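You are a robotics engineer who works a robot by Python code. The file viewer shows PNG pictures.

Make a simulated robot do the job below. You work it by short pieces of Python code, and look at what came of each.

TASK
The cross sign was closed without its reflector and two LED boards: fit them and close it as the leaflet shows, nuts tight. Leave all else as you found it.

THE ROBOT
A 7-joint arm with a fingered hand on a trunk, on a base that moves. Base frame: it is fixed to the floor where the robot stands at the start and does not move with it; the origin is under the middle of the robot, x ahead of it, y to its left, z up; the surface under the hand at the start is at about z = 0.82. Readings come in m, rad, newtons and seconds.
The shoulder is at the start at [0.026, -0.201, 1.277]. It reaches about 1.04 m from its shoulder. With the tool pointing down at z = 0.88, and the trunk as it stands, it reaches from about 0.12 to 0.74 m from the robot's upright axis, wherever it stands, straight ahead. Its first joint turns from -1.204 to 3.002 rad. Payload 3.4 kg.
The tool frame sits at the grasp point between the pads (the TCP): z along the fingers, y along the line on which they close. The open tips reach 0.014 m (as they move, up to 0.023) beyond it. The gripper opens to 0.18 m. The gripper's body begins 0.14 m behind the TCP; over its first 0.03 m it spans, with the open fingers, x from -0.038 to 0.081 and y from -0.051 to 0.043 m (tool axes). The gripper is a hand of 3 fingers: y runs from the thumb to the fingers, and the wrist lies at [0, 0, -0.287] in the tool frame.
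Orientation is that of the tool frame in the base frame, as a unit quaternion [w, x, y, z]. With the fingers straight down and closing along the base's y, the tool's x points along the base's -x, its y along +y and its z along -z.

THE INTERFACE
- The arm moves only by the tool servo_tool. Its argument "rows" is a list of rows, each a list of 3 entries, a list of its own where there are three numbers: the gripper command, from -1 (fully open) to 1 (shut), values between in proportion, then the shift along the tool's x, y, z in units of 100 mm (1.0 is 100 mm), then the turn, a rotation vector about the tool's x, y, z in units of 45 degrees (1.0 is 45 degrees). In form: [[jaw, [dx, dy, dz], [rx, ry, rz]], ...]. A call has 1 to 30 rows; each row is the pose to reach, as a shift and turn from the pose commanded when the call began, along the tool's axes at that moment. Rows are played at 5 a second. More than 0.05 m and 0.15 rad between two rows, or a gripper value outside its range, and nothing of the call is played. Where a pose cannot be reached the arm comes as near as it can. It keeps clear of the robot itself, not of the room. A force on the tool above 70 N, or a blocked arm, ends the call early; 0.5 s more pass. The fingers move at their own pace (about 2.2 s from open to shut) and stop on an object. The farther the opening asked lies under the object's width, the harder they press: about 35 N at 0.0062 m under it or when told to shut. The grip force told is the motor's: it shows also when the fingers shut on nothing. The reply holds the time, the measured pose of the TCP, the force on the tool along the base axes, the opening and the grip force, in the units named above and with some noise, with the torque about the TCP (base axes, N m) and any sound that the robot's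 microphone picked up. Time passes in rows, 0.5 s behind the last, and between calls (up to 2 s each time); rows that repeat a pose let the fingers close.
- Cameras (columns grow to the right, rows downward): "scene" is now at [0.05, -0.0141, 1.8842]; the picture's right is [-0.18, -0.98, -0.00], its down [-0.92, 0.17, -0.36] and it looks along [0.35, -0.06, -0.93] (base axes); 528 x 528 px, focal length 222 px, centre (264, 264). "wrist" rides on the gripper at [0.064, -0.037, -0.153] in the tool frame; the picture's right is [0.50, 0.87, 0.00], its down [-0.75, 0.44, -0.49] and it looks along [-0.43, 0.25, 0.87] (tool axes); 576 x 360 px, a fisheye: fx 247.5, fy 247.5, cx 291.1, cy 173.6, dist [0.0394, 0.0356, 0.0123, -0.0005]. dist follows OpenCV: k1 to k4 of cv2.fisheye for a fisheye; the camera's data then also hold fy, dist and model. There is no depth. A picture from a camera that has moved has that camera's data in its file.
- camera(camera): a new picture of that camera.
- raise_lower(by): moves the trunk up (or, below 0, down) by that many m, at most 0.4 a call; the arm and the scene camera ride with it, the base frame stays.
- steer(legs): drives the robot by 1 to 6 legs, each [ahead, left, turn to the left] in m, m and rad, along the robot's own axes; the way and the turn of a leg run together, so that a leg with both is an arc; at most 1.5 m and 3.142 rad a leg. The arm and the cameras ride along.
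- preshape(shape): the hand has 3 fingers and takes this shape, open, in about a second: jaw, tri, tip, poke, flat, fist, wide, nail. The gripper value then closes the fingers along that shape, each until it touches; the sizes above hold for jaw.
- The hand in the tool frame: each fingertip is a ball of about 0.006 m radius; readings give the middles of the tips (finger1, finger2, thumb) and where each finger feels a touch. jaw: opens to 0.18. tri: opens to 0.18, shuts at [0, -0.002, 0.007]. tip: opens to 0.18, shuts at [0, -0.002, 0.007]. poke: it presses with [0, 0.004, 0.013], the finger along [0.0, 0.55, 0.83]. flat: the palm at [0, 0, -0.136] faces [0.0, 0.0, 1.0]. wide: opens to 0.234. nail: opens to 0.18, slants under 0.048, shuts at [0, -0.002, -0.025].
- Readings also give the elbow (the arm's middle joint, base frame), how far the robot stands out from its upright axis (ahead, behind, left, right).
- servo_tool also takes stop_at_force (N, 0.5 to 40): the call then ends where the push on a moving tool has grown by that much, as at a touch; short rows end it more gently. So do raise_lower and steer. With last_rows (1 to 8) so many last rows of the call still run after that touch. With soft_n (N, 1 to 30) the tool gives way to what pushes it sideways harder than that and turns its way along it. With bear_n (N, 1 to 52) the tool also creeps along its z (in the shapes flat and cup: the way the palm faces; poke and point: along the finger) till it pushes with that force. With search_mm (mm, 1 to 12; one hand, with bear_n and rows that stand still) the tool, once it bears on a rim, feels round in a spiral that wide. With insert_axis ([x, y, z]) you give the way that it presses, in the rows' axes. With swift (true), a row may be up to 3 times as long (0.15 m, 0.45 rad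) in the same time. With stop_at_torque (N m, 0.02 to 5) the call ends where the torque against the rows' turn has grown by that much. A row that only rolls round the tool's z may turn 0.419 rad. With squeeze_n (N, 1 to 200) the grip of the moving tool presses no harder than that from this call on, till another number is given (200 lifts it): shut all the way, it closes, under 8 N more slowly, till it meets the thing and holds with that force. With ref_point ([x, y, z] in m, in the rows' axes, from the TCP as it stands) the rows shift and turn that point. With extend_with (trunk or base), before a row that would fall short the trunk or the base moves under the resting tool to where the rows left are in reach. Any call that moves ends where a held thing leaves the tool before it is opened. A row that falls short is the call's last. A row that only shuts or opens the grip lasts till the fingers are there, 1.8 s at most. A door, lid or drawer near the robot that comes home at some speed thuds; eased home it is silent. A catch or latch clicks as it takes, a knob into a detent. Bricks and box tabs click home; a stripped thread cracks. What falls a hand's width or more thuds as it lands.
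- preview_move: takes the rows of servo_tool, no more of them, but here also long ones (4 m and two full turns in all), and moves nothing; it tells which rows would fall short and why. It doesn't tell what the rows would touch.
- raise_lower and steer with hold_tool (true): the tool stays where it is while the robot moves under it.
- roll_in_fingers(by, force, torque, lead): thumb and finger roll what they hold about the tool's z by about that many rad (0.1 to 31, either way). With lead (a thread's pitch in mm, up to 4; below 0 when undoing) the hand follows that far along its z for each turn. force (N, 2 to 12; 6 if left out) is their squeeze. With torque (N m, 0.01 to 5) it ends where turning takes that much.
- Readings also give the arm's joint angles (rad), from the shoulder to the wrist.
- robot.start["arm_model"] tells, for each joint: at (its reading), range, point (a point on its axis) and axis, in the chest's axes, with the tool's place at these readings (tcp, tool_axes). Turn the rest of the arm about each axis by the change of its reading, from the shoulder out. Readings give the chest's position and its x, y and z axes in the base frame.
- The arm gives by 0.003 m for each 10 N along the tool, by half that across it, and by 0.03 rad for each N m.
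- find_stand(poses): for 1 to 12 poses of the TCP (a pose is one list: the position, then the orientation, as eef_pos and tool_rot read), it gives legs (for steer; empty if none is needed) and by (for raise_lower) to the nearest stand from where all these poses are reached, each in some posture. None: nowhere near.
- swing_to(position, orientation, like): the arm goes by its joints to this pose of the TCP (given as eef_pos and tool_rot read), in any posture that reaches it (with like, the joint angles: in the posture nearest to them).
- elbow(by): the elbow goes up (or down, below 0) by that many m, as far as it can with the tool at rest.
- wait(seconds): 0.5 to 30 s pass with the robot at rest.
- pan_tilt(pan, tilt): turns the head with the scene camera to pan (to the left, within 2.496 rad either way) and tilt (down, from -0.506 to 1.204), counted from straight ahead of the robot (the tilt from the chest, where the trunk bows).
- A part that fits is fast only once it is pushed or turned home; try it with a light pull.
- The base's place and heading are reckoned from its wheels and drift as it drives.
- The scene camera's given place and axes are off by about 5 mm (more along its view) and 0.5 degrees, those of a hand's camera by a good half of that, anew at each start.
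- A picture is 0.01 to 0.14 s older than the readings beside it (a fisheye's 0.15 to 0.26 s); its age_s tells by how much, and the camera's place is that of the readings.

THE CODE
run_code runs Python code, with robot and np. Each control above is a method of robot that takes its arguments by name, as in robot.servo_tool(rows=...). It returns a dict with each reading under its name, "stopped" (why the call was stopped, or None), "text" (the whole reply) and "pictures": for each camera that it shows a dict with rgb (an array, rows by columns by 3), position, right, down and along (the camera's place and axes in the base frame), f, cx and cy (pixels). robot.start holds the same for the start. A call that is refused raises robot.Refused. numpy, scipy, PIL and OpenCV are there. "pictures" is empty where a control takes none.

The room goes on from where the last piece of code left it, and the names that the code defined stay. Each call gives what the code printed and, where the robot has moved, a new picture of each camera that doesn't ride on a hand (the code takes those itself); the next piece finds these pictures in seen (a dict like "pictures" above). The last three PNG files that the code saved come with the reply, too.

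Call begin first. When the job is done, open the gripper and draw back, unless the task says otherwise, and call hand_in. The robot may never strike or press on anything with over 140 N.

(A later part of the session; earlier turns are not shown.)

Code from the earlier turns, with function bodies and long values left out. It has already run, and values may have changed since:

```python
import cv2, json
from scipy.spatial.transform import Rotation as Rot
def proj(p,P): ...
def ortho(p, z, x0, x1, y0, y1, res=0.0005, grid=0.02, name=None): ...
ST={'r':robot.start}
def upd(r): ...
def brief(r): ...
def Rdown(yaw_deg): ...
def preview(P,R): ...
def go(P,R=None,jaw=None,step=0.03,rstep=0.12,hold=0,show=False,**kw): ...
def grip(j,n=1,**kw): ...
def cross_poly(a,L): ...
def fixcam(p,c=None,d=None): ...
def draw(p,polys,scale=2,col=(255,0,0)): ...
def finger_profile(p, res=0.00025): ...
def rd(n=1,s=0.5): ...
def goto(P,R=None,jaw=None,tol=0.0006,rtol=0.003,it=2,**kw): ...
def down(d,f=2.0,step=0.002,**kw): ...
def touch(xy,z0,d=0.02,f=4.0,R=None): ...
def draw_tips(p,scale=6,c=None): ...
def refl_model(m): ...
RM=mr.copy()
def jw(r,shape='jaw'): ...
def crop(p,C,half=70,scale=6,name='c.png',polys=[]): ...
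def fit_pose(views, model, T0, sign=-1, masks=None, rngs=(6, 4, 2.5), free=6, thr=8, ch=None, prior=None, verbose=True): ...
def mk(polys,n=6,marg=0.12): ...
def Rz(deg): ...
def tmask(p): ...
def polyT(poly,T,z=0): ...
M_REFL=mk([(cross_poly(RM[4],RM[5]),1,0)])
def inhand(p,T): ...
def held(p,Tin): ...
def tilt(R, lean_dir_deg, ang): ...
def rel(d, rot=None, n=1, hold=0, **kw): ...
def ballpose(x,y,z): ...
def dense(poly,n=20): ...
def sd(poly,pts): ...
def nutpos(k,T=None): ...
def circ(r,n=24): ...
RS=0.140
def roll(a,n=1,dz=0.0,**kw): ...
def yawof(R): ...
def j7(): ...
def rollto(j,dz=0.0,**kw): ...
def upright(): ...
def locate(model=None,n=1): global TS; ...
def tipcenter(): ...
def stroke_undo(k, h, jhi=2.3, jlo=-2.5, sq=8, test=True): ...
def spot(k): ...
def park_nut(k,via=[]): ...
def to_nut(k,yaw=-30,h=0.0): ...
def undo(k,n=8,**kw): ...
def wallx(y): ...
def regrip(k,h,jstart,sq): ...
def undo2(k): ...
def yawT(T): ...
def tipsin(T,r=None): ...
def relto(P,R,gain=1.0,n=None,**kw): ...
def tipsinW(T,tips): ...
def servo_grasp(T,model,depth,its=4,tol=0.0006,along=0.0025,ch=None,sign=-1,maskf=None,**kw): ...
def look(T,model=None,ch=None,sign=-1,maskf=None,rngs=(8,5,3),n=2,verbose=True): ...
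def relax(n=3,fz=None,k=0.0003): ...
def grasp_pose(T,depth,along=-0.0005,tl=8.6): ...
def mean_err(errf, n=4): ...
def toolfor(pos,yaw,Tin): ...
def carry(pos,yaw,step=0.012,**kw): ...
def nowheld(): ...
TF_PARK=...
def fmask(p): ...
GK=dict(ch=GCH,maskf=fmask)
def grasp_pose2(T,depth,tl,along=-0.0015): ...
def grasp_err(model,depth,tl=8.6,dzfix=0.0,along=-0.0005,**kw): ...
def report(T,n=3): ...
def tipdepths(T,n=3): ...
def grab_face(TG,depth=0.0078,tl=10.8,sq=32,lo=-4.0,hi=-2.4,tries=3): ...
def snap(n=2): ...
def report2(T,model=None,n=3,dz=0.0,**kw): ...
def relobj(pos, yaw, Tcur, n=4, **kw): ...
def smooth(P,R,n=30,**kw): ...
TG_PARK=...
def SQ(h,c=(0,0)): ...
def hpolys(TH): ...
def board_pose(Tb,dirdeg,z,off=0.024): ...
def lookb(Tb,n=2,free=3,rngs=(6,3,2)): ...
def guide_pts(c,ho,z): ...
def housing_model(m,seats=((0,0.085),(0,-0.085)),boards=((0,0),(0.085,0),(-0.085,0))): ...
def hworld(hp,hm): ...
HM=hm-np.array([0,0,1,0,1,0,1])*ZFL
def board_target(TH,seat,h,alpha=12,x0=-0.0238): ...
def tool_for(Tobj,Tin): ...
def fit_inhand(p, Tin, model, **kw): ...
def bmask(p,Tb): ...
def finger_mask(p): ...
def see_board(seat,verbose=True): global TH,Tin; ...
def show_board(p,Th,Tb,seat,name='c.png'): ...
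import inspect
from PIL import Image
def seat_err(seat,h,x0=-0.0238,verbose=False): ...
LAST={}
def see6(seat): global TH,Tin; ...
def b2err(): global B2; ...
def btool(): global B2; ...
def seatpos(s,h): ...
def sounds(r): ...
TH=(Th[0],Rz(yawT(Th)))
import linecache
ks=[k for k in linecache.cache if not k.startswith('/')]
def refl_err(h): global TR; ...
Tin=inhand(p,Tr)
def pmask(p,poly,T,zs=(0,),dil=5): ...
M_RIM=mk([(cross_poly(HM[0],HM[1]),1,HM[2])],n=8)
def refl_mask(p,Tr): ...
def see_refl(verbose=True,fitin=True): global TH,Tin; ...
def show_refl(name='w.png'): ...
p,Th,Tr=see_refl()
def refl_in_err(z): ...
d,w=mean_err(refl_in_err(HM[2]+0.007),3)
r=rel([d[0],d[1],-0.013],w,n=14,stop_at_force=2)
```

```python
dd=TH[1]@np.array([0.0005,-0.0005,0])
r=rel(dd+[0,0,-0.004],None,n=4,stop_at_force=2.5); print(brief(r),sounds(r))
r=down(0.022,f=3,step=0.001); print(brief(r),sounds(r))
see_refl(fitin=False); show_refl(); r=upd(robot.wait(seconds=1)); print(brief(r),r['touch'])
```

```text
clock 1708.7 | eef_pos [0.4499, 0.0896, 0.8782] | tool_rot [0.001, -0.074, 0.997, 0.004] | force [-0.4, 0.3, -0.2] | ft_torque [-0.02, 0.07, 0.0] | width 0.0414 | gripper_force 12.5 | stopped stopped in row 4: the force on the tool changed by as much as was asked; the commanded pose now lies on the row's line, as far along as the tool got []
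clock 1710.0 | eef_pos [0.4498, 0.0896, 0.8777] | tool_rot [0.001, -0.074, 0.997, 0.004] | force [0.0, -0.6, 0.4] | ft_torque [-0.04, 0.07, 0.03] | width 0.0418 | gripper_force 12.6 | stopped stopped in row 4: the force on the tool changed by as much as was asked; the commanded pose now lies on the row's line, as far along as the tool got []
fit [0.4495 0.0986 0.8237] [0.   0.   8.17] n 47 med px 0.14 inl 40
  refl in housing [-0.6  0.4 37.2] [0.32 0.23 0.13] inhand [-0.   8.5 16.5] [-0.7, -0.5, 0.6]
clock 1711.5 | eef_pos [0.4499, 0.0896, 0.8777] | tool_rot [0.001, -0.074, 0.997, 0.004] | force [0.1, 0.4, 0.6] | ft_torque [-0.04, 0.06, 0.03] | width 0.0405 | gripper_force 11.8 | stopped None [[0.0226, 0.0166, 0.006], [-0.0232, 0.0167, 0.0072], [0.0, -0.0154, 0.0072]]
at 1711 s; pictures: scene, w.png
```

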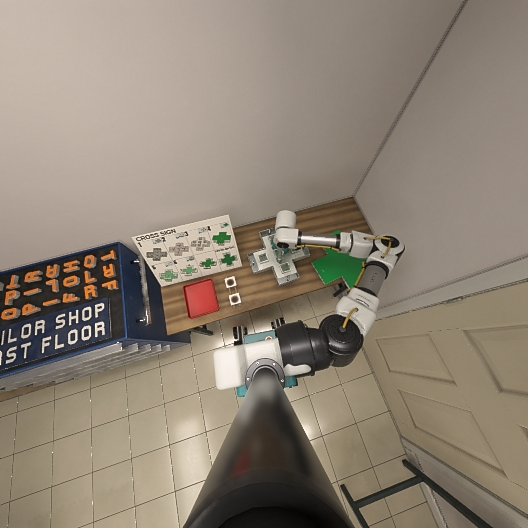

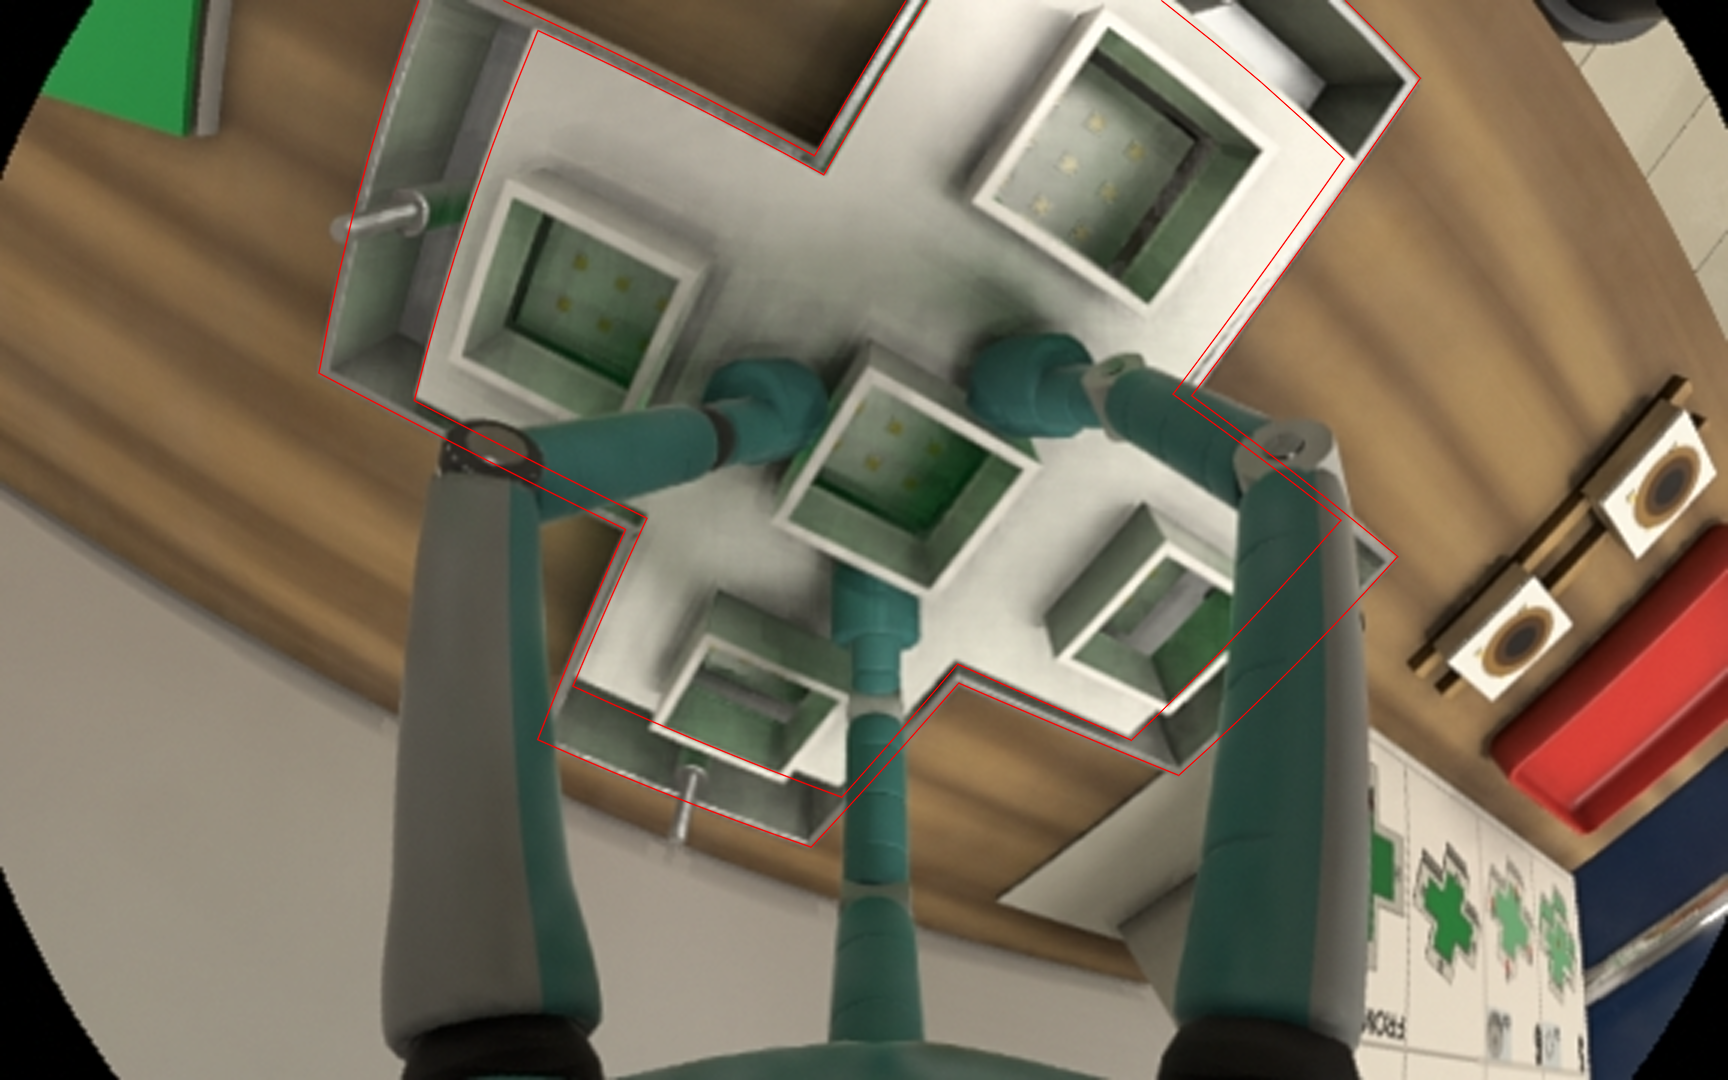

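```python
Tin0=Tin
p=snap(4); fm=finger_mask(p)
T2=fit_inhand(p,Tin,M_REFL,masks=fm,free=6,rngs=(4,3,2),verbose=True)
Tr=held(p,T2); Th=LAST['r'][1]
Th=fit_pose([p],M_RIM,Th,masks=fm|refl_mask(p,Tr),free=4,rngs=(2,1.5),thr=5)
o=Th[1].T@(Tr[0]-Th[0]); Rr=Th[1].T@Tr[1]; print(o*1000,Rot.from_matrix(Rr).as_euler('xyz',degrees=True))
for c in cross_poly(RM[4],RM[5]): print((c*1000).round(0),((o+Rr@np.r_[c,0])*1000).round(1))
q=fixcam(p)
im=ortho(q,0.8645,0.28,0.62,-0.07,0.27,res=0.00025,grid=1)
Image.fromarray(im).save('o.png')
Image.fromarray(p['rgb'][:140,330:500]).resize((1360,1120),Image.LANCZOS).save('c.png')
```

```text
fit [ 0.0001  0.0088 -0.0156] [-0.58  2.84 -0.53] n 39 med px 0.09 inl 35
fit [0.4487 0.0988 0.8241] [0.   0.   7.92] n 44 med px 0.12 inl 36
[ 0.2554  0.3397 37.6925] [-0.1407  2.7257 -0.0263]
[125. -51.] [124.6 -50.6  31.9]
[125.  51.] [124.7  51.1  31.6]
[51. 51.] [51.1 51.2 35.1]
[ 51. 125.] [ 51.1 124.9  35. ]
[-51. 125.] [-50.5 124.9  39.8]
[-51.  51.] [-50.5  51.2  40. ]
[-125.   51.] [-124.1   51.2   43.5]
[-125.  -51.] [-124.2  -50.4   43.7]
[-51. -51.] [-50.6 -50.5  40.2]
[ -51. -125.] [ -50.6 -124.2   40.4]
[  51. -125.] [  51.  -124.2   35.6]
[ 51. -51.] [ 51.  -50.5  35.4]
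at 1712 s; pictures: scene, o.png, c.png
```

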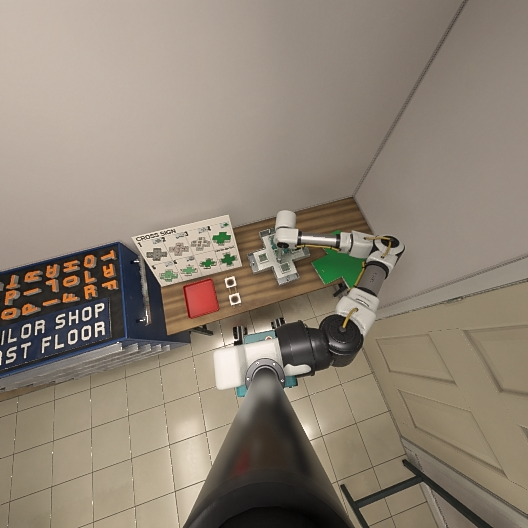

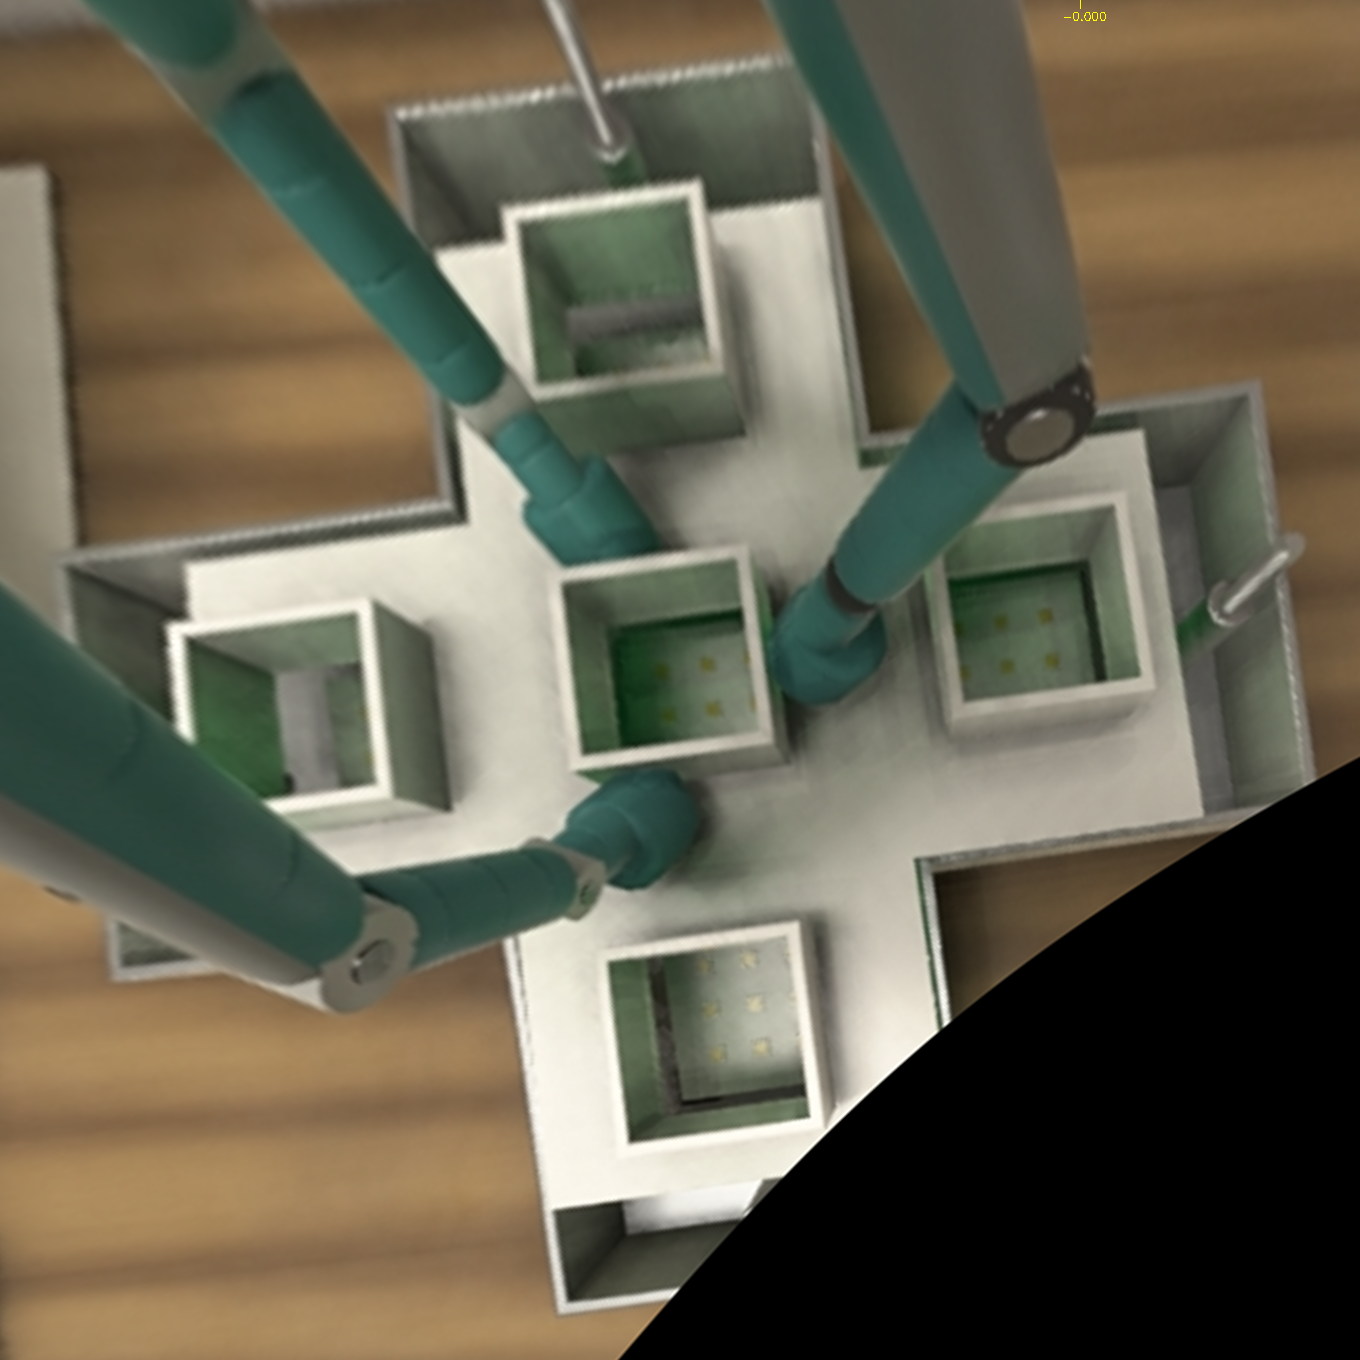

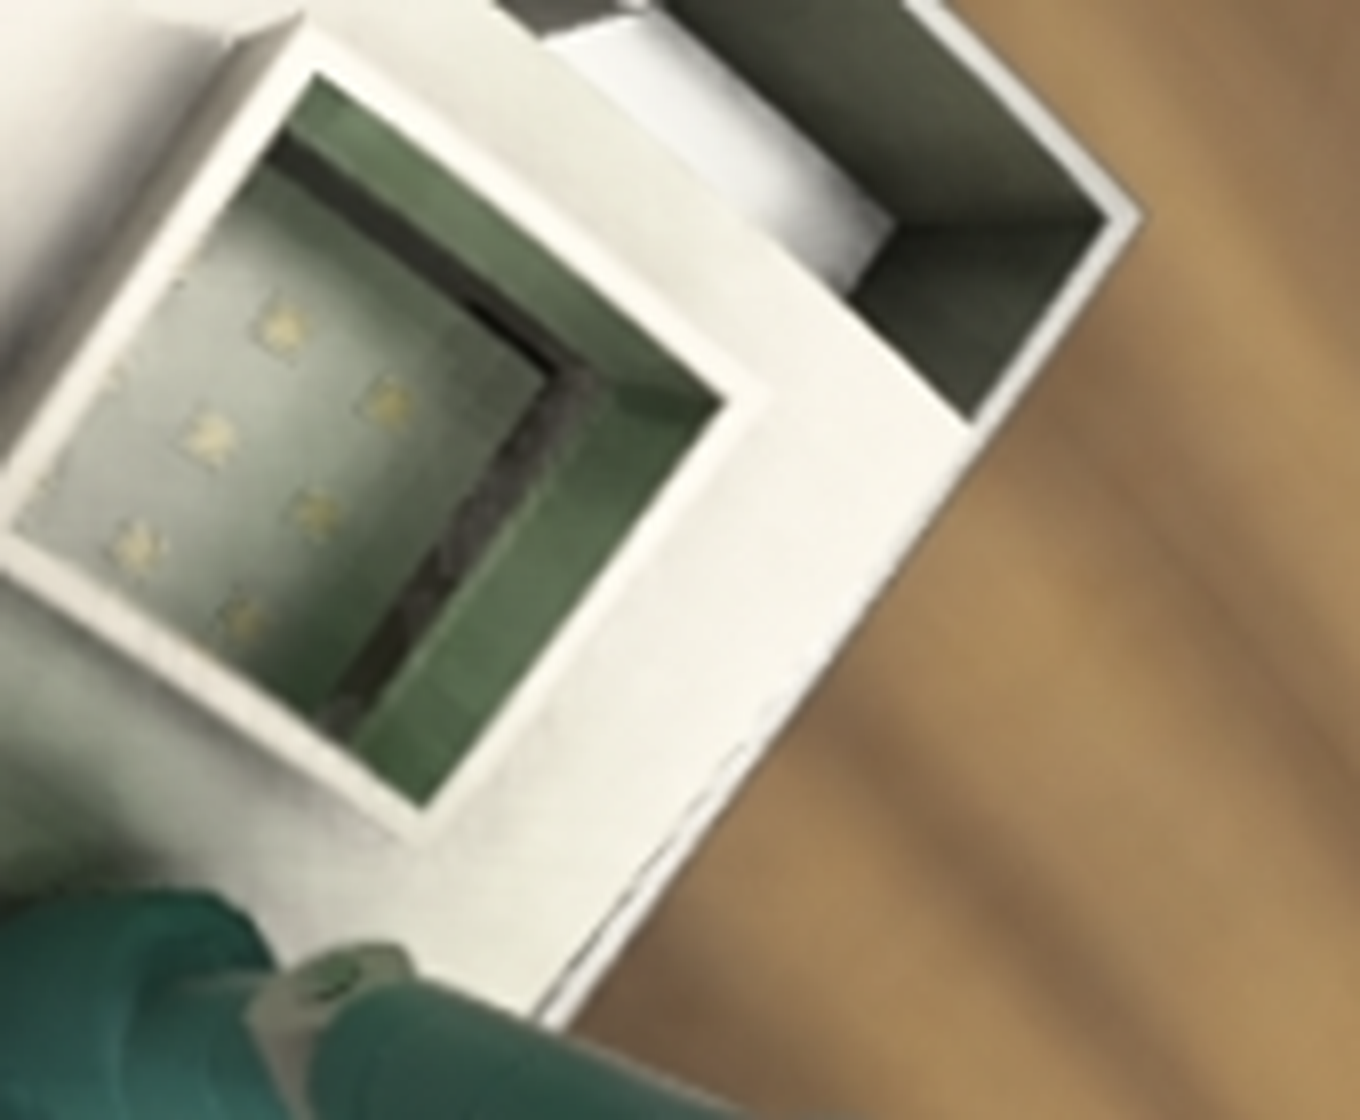

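```python
def refl6(show=True):
    global Tin
    p=snap(3); fm=finger_mask(p)
    Tin=fit_inhand(p,Tin,M_REFL,masks=fm,free=6,rngs=(4,3,2),verbose=False); Tr=held(p,Tin)
    Th=fit_pose([p],M_RIM,TH,masks=fm|refl_mask(p,Tr),free=4,rngs=(3,2,1.5),thr=5,verbose=False)
    o=Th[1].T@(Tr[0]-Th[0]); Rr=Th[1].T@Tr[1]; r=ST['r']; print('refl',(o*1000).round(1),Rot.from_matrix(Rr).as_euler('xyz',degrees=True).round(2),'inhand',Rot.from_matrix(Rdown(0)@Tin[1]).as_euler('xyz',degrees=True).round(2),r['force'],r['ft_torque'],'TH',Th[0],yawT(Th))
    if show: Image.fromarray(ortho(fixcam(p),0.8645,0.28,0.62,-0.07,0.27,res=0.0003,grid=1)).save('o.png')
    return p,Th,Tr
Tin=T2
r=rel(TH[1]@np.array([0.001,-0.001,0.001]),None,n=4,stop_at_force=4); print(brief(r),sounds(r))
p,Th,Tr=refl6()
```

```text
clock 1713.4 | eef_pos [0.4504, 0.0897, 0.878] | tool_rot [0.001, -0.074, 0.997, 0.004] | force [-0.7, 1.1, -0.7] | ft_torque [-0.02, 0.01, 0.02] | width 0.0412 | gripper_force 12.1 | stopped None []
refl [ 0.6 -0.3 37.7] [-0.21  0.81 -0.09] inhand [-0.71  1.02 -0.4 ] [0.0, -0.1, -1.4] [-0.01, -0.01, 0.07] TH [0.4495 0.0972 0.8242] 8.17095611094402
at 1714 s; pictures: scene, o.png
```

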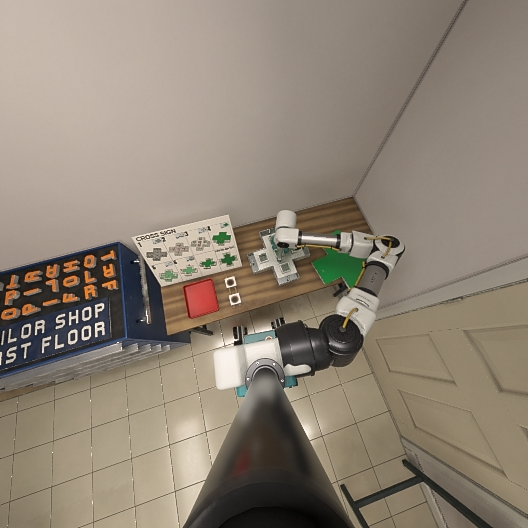

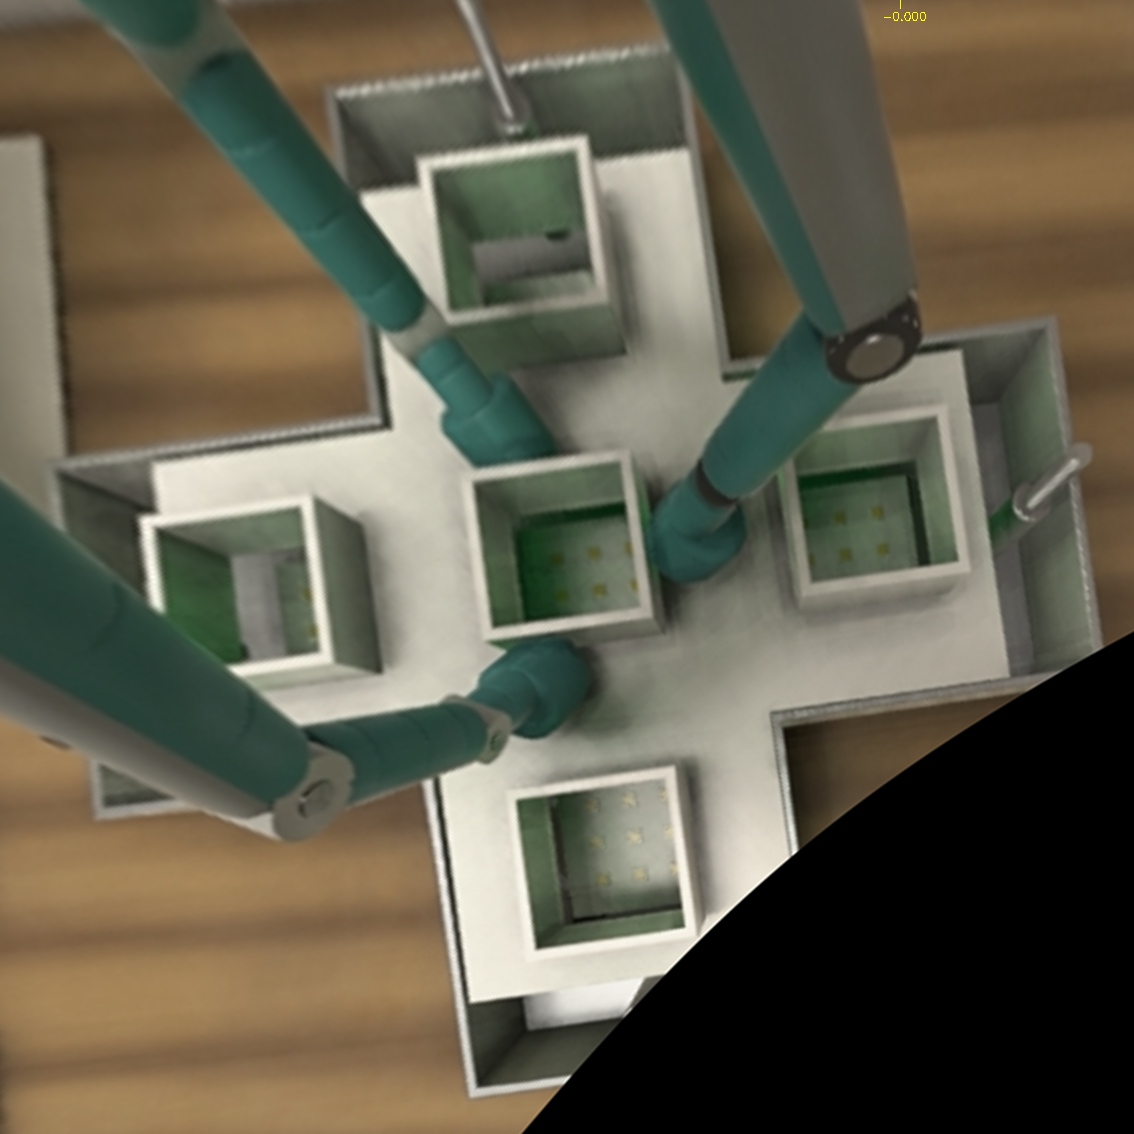

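```python
r=down(0.008,f=2.5,step=0.001); print(brief(r),sounds(r))
p,Th,Tr=refl6()
if not r['stopped']:
    r=down(0.014,f=3,step=0.001); print(brief(r),sounds(r))
    p,Th,Tr=refl6()
```

```text
clock 1716.2 | eef_pos [0.4505, 0.0891, 0.8685] | tool_rot [0.001, -0.074, 0.997, 0.004] | force [0.3, -0.3, -1.1] | ft_torque [0.04, -0.02, 0.01] | width 0.0405 | gripper_force 12.2 | stopped None []
refl [-0.  -0.3 29.2] [-0.13  0.49 -0.38] inhand [-0.53  0.75 -0.5 ] [0.8, -0.2, -1.8] [-0.02, -0.03, -0.02] TH [0.4501 0.0985 0.8236] 8.232240724635735
clock 1720.2 | eef_pos [0.4505, 0.0884, 0.8558] | tool_rot [0.002, -0.073, 0.997, 0.003] | force [1.3, -0.6, -1.2] | ft_torque [-0.02, 0.0, 0.02] | width 0.0407 | gripper_force 11.6 | stopped None []
refl [ 0.2 -0.3 16.1] [-0.29 -0.15 -0.44] inhand [-0.68  0.06 -0.56] [-0.6, -0.4, -2.2] [-0.03, 0.03, 0.03] TH [0.449  0.0991 0.8228] 8.297678015151662
at 1721 s; pictures: scene, o.png
```

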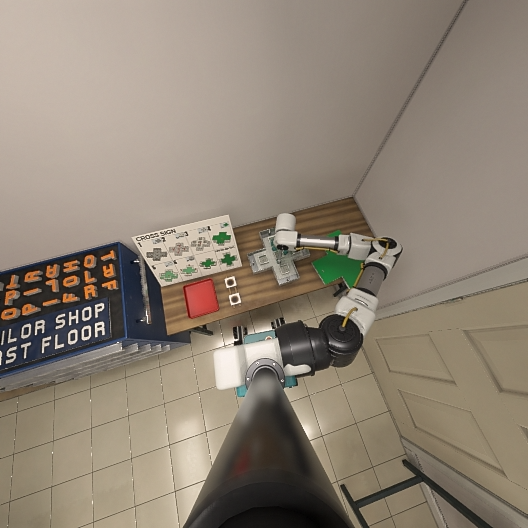

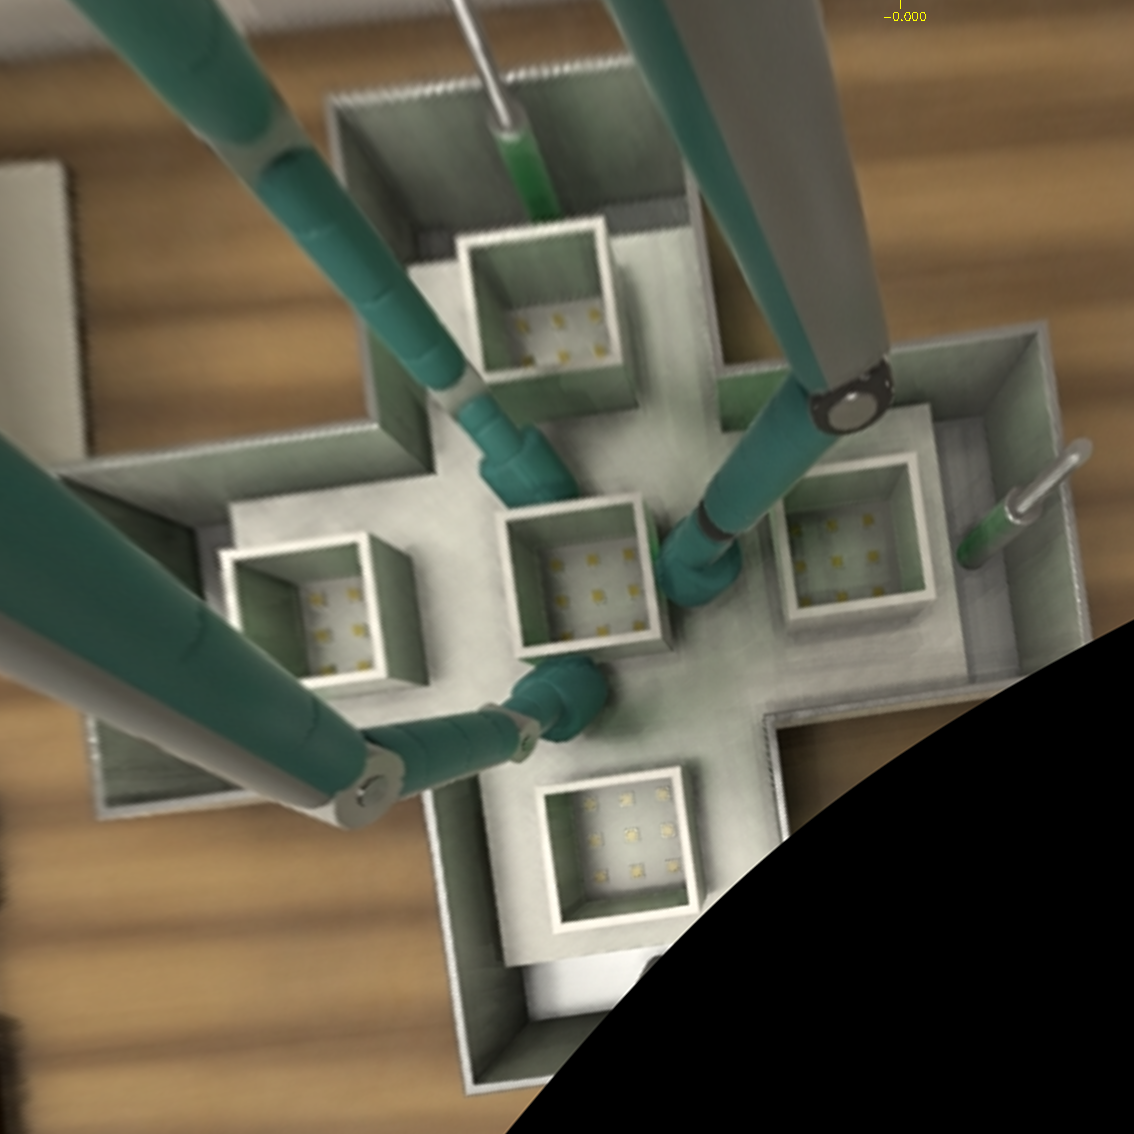

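```python
r=down(0.005,f=3,step=0.0007); print(brief(r),sounds(r))
p,Th,Tr=refl6(False)
r=down(0.004,f=4,step=0.0005); print(brief(r),sounds(r))
p,Th,Tr=refl6(); print(Tin[0]*1000)
```

```text
clock 1722.3 | eef_pos [0.4514, 0.0893, 0.8546] | tool_rot [0.001, -0.073, 0.997, 0.003] | force [-0.2, 0.0, -0.3] | ft_torque [-0.03, -0.03, 0.01] | width 0.0405 | gripper_force 11.9 | stopped stopped in row 6: the force on the tool changed by as much as was asked; the commanded pose now lies on the row's line, as far along as the tool got []
refl [ 0.3 -0.6 15. ] [-0.05 -0.18 -0.27] inhand [-0.57  0.05 -0.39] [-0.6, -0.3, -0.9] [0.02, 0.02, 0.0] TH [0.4497 0.0984 0.8237] 8.18040956611315
clock 1724.8 | eef_pos [0.4509, 0.0896, 0.8544] | tool_rot [0.001, -0.073, 0.997, 0.003] | force [-0.3, 0.5, 0.2] | ft_torque [-0.08, 0.01, 0.0] | width 0.0408 | gripper_force 12.0 | stopped stopped in row 7: the force on the tool changed by as much as was asked; the commanded pose now lies on the row's line, as far along as the tool got []
refl [-0.1 -0.4 14.9] [-0.16 -0.27 -0.34] inhand [-0.69 -0.03 -0.46] [-0.2, 0.3, 0.0] [-0.03, 0.02, 0.0] TH [0.4496 0.0982 0.8238] 8.189192288914251
[ 0.4837  9.3853 16.4173]
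at 1725 s; pictures: scene, o.png
```

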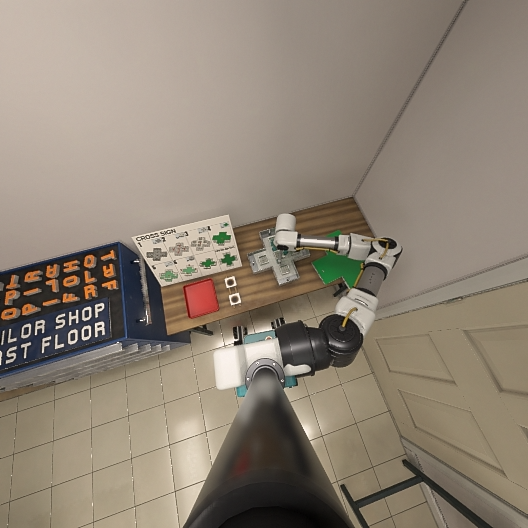

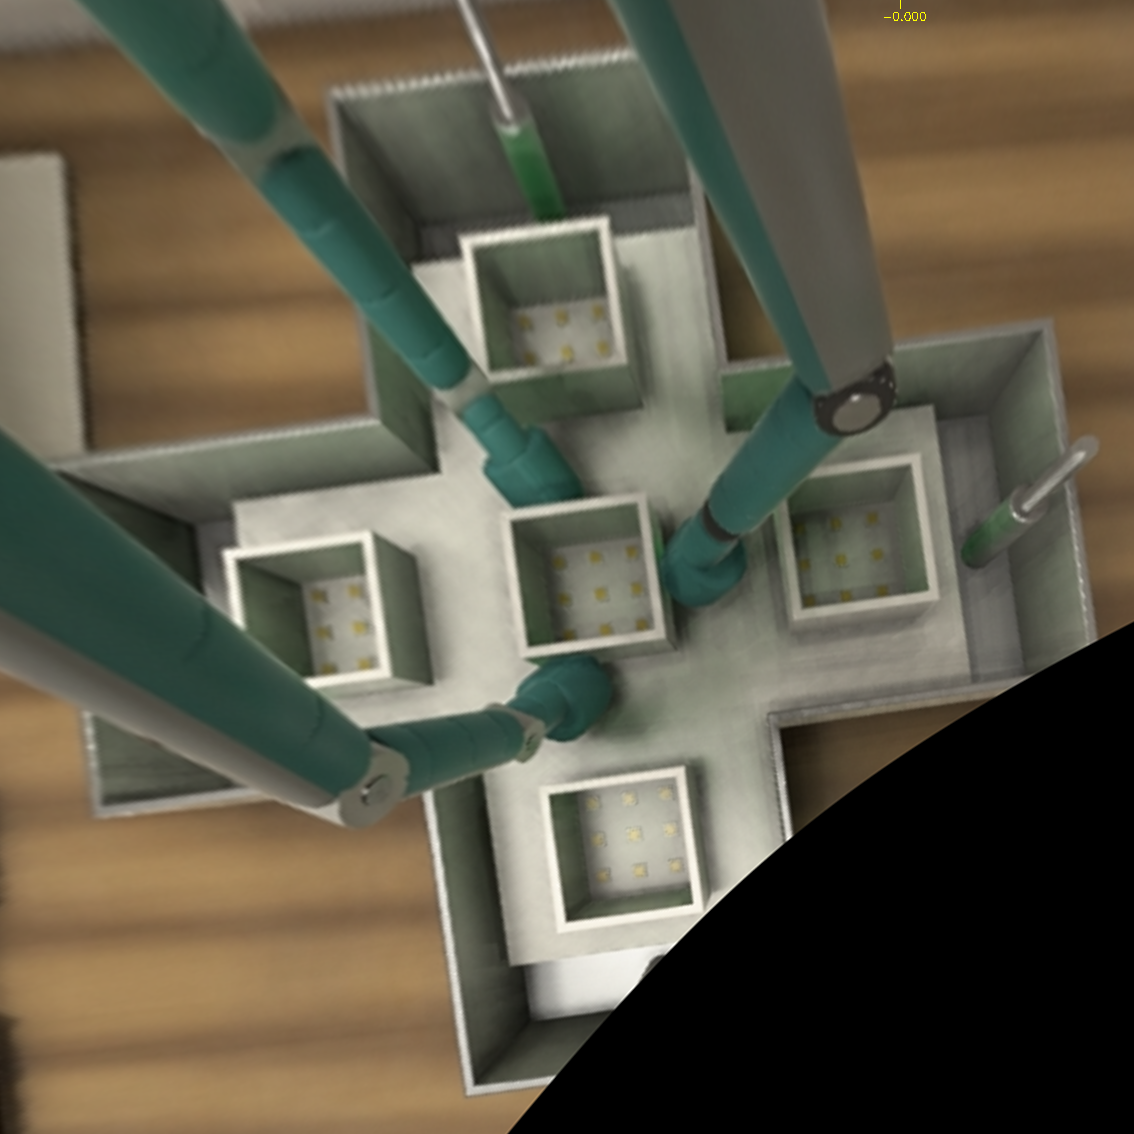

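```python
r=grip(jw(0.0375),5); print(brief(r),sounds(r))
r=down(0.008,f=2.5,step=0.001); print(brief(r),sounds(r))
r=down(0.006,f=8,step=0.0005); print(brief(r),sounds(r))
r=upd(robot.wait(seconds=0.5)); print(brief(r),sounds(r))
r=rel([0,0,0.05],n=8); print(brief(r),sounds(r))
p=snap(3); fm=finger_mask(p)
Tr=fit_pose([p],M_REFL,(TH[0]+[0,0,0.016],TH[1]),masks=fm,free=4,rngs=(3,2))
Image.fromarray(ortho(fixcam(p),0.8645,0.28,0.62,-0.07,0.27,res=0.0003,grid=1)).save('o.png')
```

```text
clock 1727.2 | eef_pos [0.451, 0.0888, 0.8542] | tool_rot [0.002, -0.073, 0.997, 0.003] | force [-0.2, 1.0, -0.7] | ft_torque [-0.05, 0.03, 0.0] | width 0.0628 | gripper_force 0.1 | stopped None []
clock 1728.5 | eef_pos [0.4509, 0.0882, 0.8531] | tool_rot [0.001, -0.073, 0.997, 0.003] | force [0.2, 0.0, 0.5] | ft_torque [-0.02, 0.0, 0.0] | width 0.0636 | gripper_force 0.1 | stopped stopped in row 4: the force on the tool changed by as much as was asked; the commanded pose now lies on the row's line, as far along as the tool got []
clock 1730.9 | eef_pos [0.4503, 0.0879, 0.8553] | tool_rot [0.001, -0.074, 0.997, 0.004] | force [0.2, 0.4, 1.8] | ft_torque [-0.01, 0.1, -0.02] | width 0.0633 | gripper_force 0.2 | stopped stopped in row 9: the force on the tool changed by as much as was asked; the commanded pose now lies on the row's line, as far along as the tool got []
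clock 1731.4 | eef_pos [0.4502, 0.0879, 0.8553] | tool_rot [0.001, -0.074, 0.997, 0.004] | force [-0.4, -0.2, 2.9] | ft_torque [0.04, 0.08, 0.03] | width 0.0628 | gripper_force 0.0 | stopped None []
clock 1733.5 | eef_pos [0.4511, 0.0882, 0.9035] | tool_rot [0.003, -0.072, 0.997, 0.003] | force [-0.6, 0.1, -0.1] | ft_torque [0.02, 0.03, 0.02] | width 0.0631 | gripper_force 0.1 | stopped None []
fit [0.4506 0.0978 0.8382] [0.   0.   8.24] n 39 med px 0.12 inl 28
at 1734 s; pictures: scene, o.png
```

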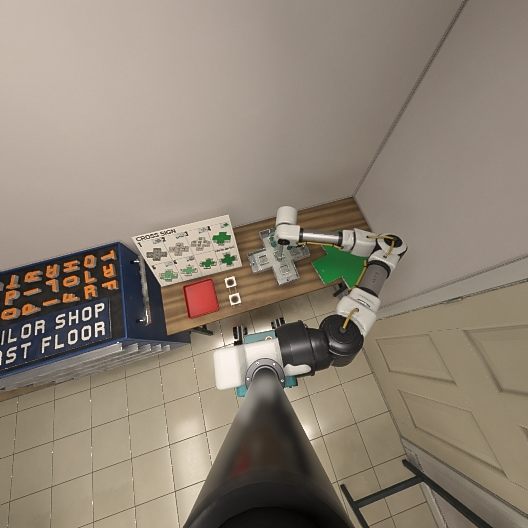

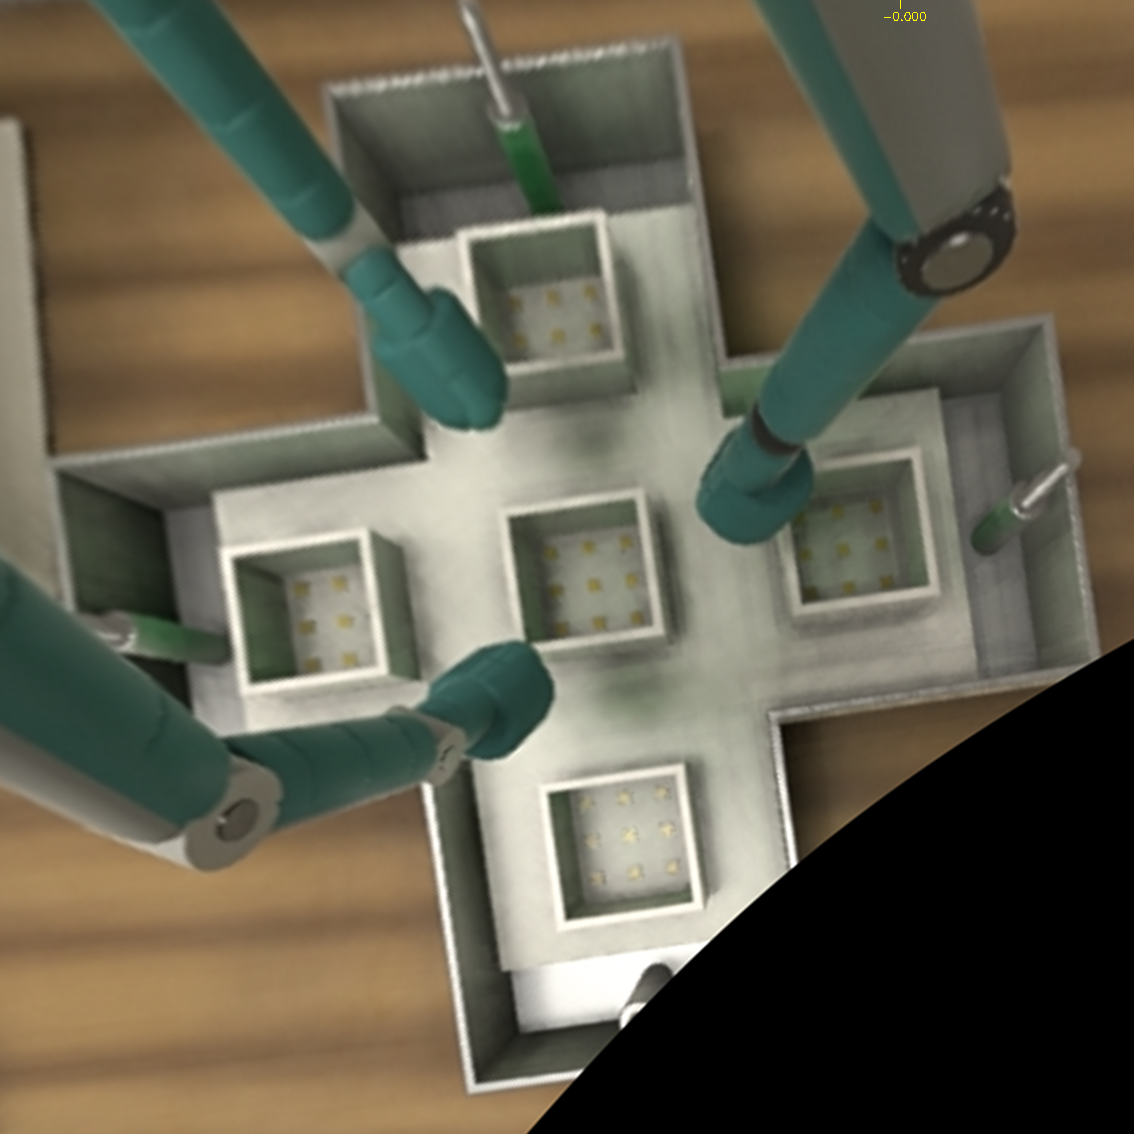

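```python
R=Rdown(yawT(TH))
r=go(TH[0]+R@np.array([0,-0.002,0])+[0,0,0.04],R,step=0.008,stop_at_force=3); print(brief(r))
r=down(0.012,f=2.5,step=0.001); print(brief(r),sounds(r))
r=down(0.010,f=15,step=0.0007); print(brief(r),sounds(r),r['fingertips'])
r=rel([0,0,0.04],n=8); print(brief(r),sounds(r))
r=rel([0,0,0.06],n=4)
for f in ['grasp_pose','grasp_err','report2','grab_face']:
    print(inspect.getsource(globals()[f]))
print(GK,TG_PARK,TF_PARK)
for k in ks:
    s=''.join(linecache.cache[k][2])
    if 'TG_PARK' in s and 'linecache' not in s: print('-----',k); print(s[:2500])
```

```text
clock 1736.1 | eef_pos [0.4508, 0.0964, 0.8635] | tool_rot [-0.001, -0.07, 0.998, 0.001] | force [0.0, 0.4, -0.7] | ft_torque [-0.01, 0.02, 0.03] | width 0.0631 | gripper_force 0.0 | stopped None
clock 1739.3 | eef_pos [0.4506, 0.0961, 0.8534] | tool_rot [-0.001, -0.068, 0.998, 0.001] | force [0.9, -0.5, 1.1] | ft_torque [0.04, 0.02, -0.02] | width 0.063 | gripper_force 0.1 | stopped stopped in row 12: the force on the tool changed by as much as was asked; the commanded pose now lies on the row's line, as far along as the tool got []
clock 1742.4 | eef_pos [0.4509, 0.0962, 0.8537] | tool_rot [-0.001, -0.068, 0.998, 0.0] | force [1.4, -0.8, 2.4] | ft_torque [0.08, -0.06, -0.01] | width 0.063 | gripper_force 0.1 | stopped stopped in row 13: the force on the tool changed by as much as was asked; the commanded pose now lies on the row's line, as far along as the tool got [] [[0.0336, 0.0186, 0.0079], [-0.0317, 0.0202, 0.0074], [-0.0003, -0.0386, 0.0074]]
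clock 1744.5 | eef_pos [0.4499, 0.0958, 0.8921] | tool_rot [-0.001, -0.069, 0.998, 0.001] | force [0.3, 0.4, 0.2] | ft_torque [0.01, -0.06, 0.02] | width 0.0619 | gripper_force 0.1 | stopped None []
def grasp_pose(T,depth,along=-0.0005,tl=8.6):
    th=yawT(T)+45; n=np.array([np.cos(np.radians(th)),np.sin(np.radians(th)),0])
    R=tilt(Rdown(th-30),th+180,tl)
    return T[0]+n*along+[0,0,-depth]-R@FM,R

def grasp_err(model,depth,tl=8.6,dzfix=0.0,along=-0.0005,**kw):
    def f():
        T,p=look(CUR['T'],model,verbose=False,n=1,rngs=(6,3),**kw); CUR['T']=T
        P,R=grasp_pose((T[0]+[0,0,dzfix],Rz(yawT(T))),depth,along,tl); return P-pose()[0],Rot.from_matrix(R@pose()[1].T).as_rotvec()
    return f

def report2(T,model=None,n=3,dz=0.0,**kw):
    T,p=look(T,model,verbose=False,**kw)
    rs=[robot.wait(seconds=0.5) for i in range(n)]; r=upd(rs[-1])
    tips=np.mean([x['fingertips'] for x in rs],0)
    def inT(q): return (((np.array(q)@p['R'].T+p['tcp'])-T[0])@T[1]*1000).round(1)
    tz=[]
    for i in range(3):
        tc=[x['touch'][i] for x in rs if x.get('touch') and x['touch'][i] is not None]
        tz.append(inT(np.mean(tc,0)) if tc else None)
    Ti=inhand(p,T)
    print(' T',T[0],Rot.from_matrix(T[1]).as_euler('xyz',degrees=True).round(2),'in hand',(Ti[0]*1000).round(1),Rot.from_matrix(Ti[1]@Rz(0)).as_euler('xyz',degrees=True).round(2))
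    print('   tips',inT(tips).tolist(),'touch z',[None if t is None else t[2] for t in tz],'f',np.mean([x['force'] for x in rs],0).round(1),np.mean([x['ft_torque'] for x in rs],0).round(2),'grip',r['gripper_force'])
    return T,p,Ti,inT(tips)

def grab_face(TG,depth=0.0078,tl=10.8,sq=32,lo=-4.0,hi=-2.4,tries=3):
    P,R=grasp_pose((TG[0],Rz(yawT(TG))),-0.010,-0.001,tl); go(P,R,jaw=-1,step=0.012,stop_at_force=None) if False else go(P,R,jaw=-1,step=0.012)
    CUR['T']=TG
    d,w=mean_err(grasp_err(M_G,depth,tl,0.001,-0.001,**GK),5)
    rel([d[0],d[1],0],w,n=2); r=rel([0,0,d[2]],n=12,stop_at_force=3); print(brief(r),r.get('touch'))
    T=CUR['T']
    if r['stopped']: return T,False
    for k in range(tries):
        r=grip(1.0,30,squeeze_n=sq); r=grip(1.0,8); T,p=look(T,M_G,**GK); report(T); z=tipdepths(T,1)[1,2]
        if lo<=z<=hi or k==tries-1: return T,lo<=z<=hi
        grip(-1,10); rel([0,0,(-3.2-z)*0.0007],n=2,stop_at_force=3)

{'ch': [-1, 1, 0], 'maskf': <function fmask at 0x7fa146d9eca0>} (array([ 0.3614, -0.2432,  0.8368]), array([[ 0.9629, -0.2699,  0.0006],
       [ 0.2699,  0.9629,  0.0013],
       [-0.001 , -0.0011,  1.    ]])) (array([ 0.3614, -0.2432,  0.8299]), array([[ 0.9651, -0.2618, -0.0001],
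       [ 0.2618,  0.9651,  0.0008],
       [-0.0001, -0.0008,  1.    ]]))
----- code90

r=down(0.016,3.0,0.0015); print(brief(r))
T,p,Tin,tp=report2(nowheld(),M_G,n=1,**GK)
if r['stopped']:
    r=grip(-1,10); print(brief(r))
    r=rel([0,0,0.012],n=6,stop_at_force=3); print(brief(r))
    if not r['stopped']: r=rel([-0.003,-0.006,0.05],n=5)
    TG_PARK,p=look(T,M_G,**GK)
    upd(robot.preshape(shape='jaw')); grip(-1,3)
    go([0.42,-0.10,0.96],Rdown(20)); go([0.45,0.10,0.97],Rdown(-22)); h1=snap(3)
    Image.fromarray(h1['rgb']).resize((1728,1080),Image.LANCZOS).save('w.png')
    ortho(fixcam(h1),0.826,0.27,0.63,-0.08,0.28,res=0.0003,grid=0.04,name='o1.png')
at 1746 s; pictures: scene
```

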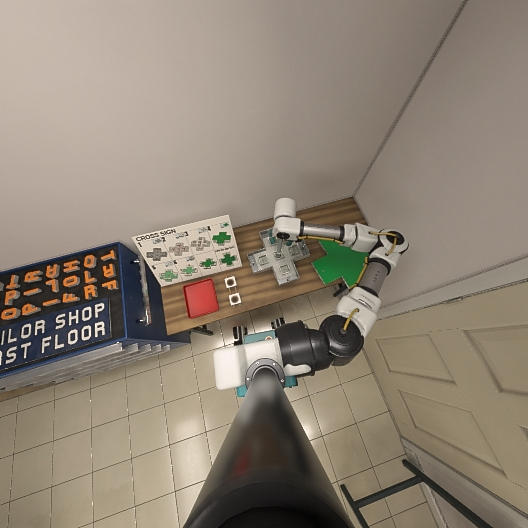

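```python
r=rel([0,0,0.03],n=2)
upd(robot.preshape(shape='wide')); r=grip(-1,3)
P,R=grasp_pose((np.array([TH[0][0],TH[0][1],0.905]),TH[1]),0.0078,-0.001,10.8); print(P,preview(P,R))
r=go(P+[0,0,0.03],R,step=0.015,stop_at_force=5); r=go(P,R,step=0.01,stop_at_force=3); print(brief(r))
VH=[]
for i in range(4):
    p=snap(3); fm=finger_mask(p)
    Th=fit_pose([p],M_RIM,TH,masks=tmask(p),free=4,rngs=(4,2.5,1.5),thr=5); VH.append((p,Th))
    rel([0,0,0.001*(-1)**i],n=1)
studs=np.array([[RS,0],[0,RS],[-RS,0],[0,-RS]])
polys=[polyT(cross_poly(HM[0],HM[1]),Th,HM[2]),polyT(cross_poly(HM[0],HM[1]),Th,-0.002)]+[polyT(circ(0.003)+s,Th,0.891-0.8238) if False else polyT(np.array([[0.003*np.cos(a),0.003*np.sin(a)] for a in np.linspace(0,6.28,12)])+s,Th,0.0672) for s in studs]
Image.fromarray(draw(fixcam(p),polys,3)).save('w.png')
print(fixcam(p)['position'],Th[1].T@(fixcam(p)['position']-Th[0]))
```

```text
[0.4871 0.148  0.8997] every row is in reach
fingertips at the last pose, as now bent (base frame): [[0.363, 0.161, 0.899], [0.557, 0.243, 0.933], [0.535, 0.033, 0.898]]
clock 1753.8 | eef_pos [0.4871, 0.1495, 0.9003] | tool_rot [0.068, -0.201, 0.975, 0.061] | force [-0.3, 0.1, 0.9] | ft_torque [-0.01, 0.0, -0.02] | width 0.2333 | gripper_force 0.1 | stopped None
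fit [0.4497 0.0984 0.8233] [0.   0.   8.21] n 59 med px 0.11 inl 59
fit [0.4511 0.0984 0.8238] [0.   0.   8.18] n 59 med px 0.11 inl 59
fit [0.451  0.0984 0.8238] [0.   0.   8.18] n 59 med px 0.11 inl 59
fit [0.4492 0.0986 0.823 ] [0.   0.   8.15] n 58 med px 0.10 inl 58
[0.4255 0.0691 1.0416] [-0.0277 -0.0259  0.2186]
at 1758 s; pictures: scene, w.png
```

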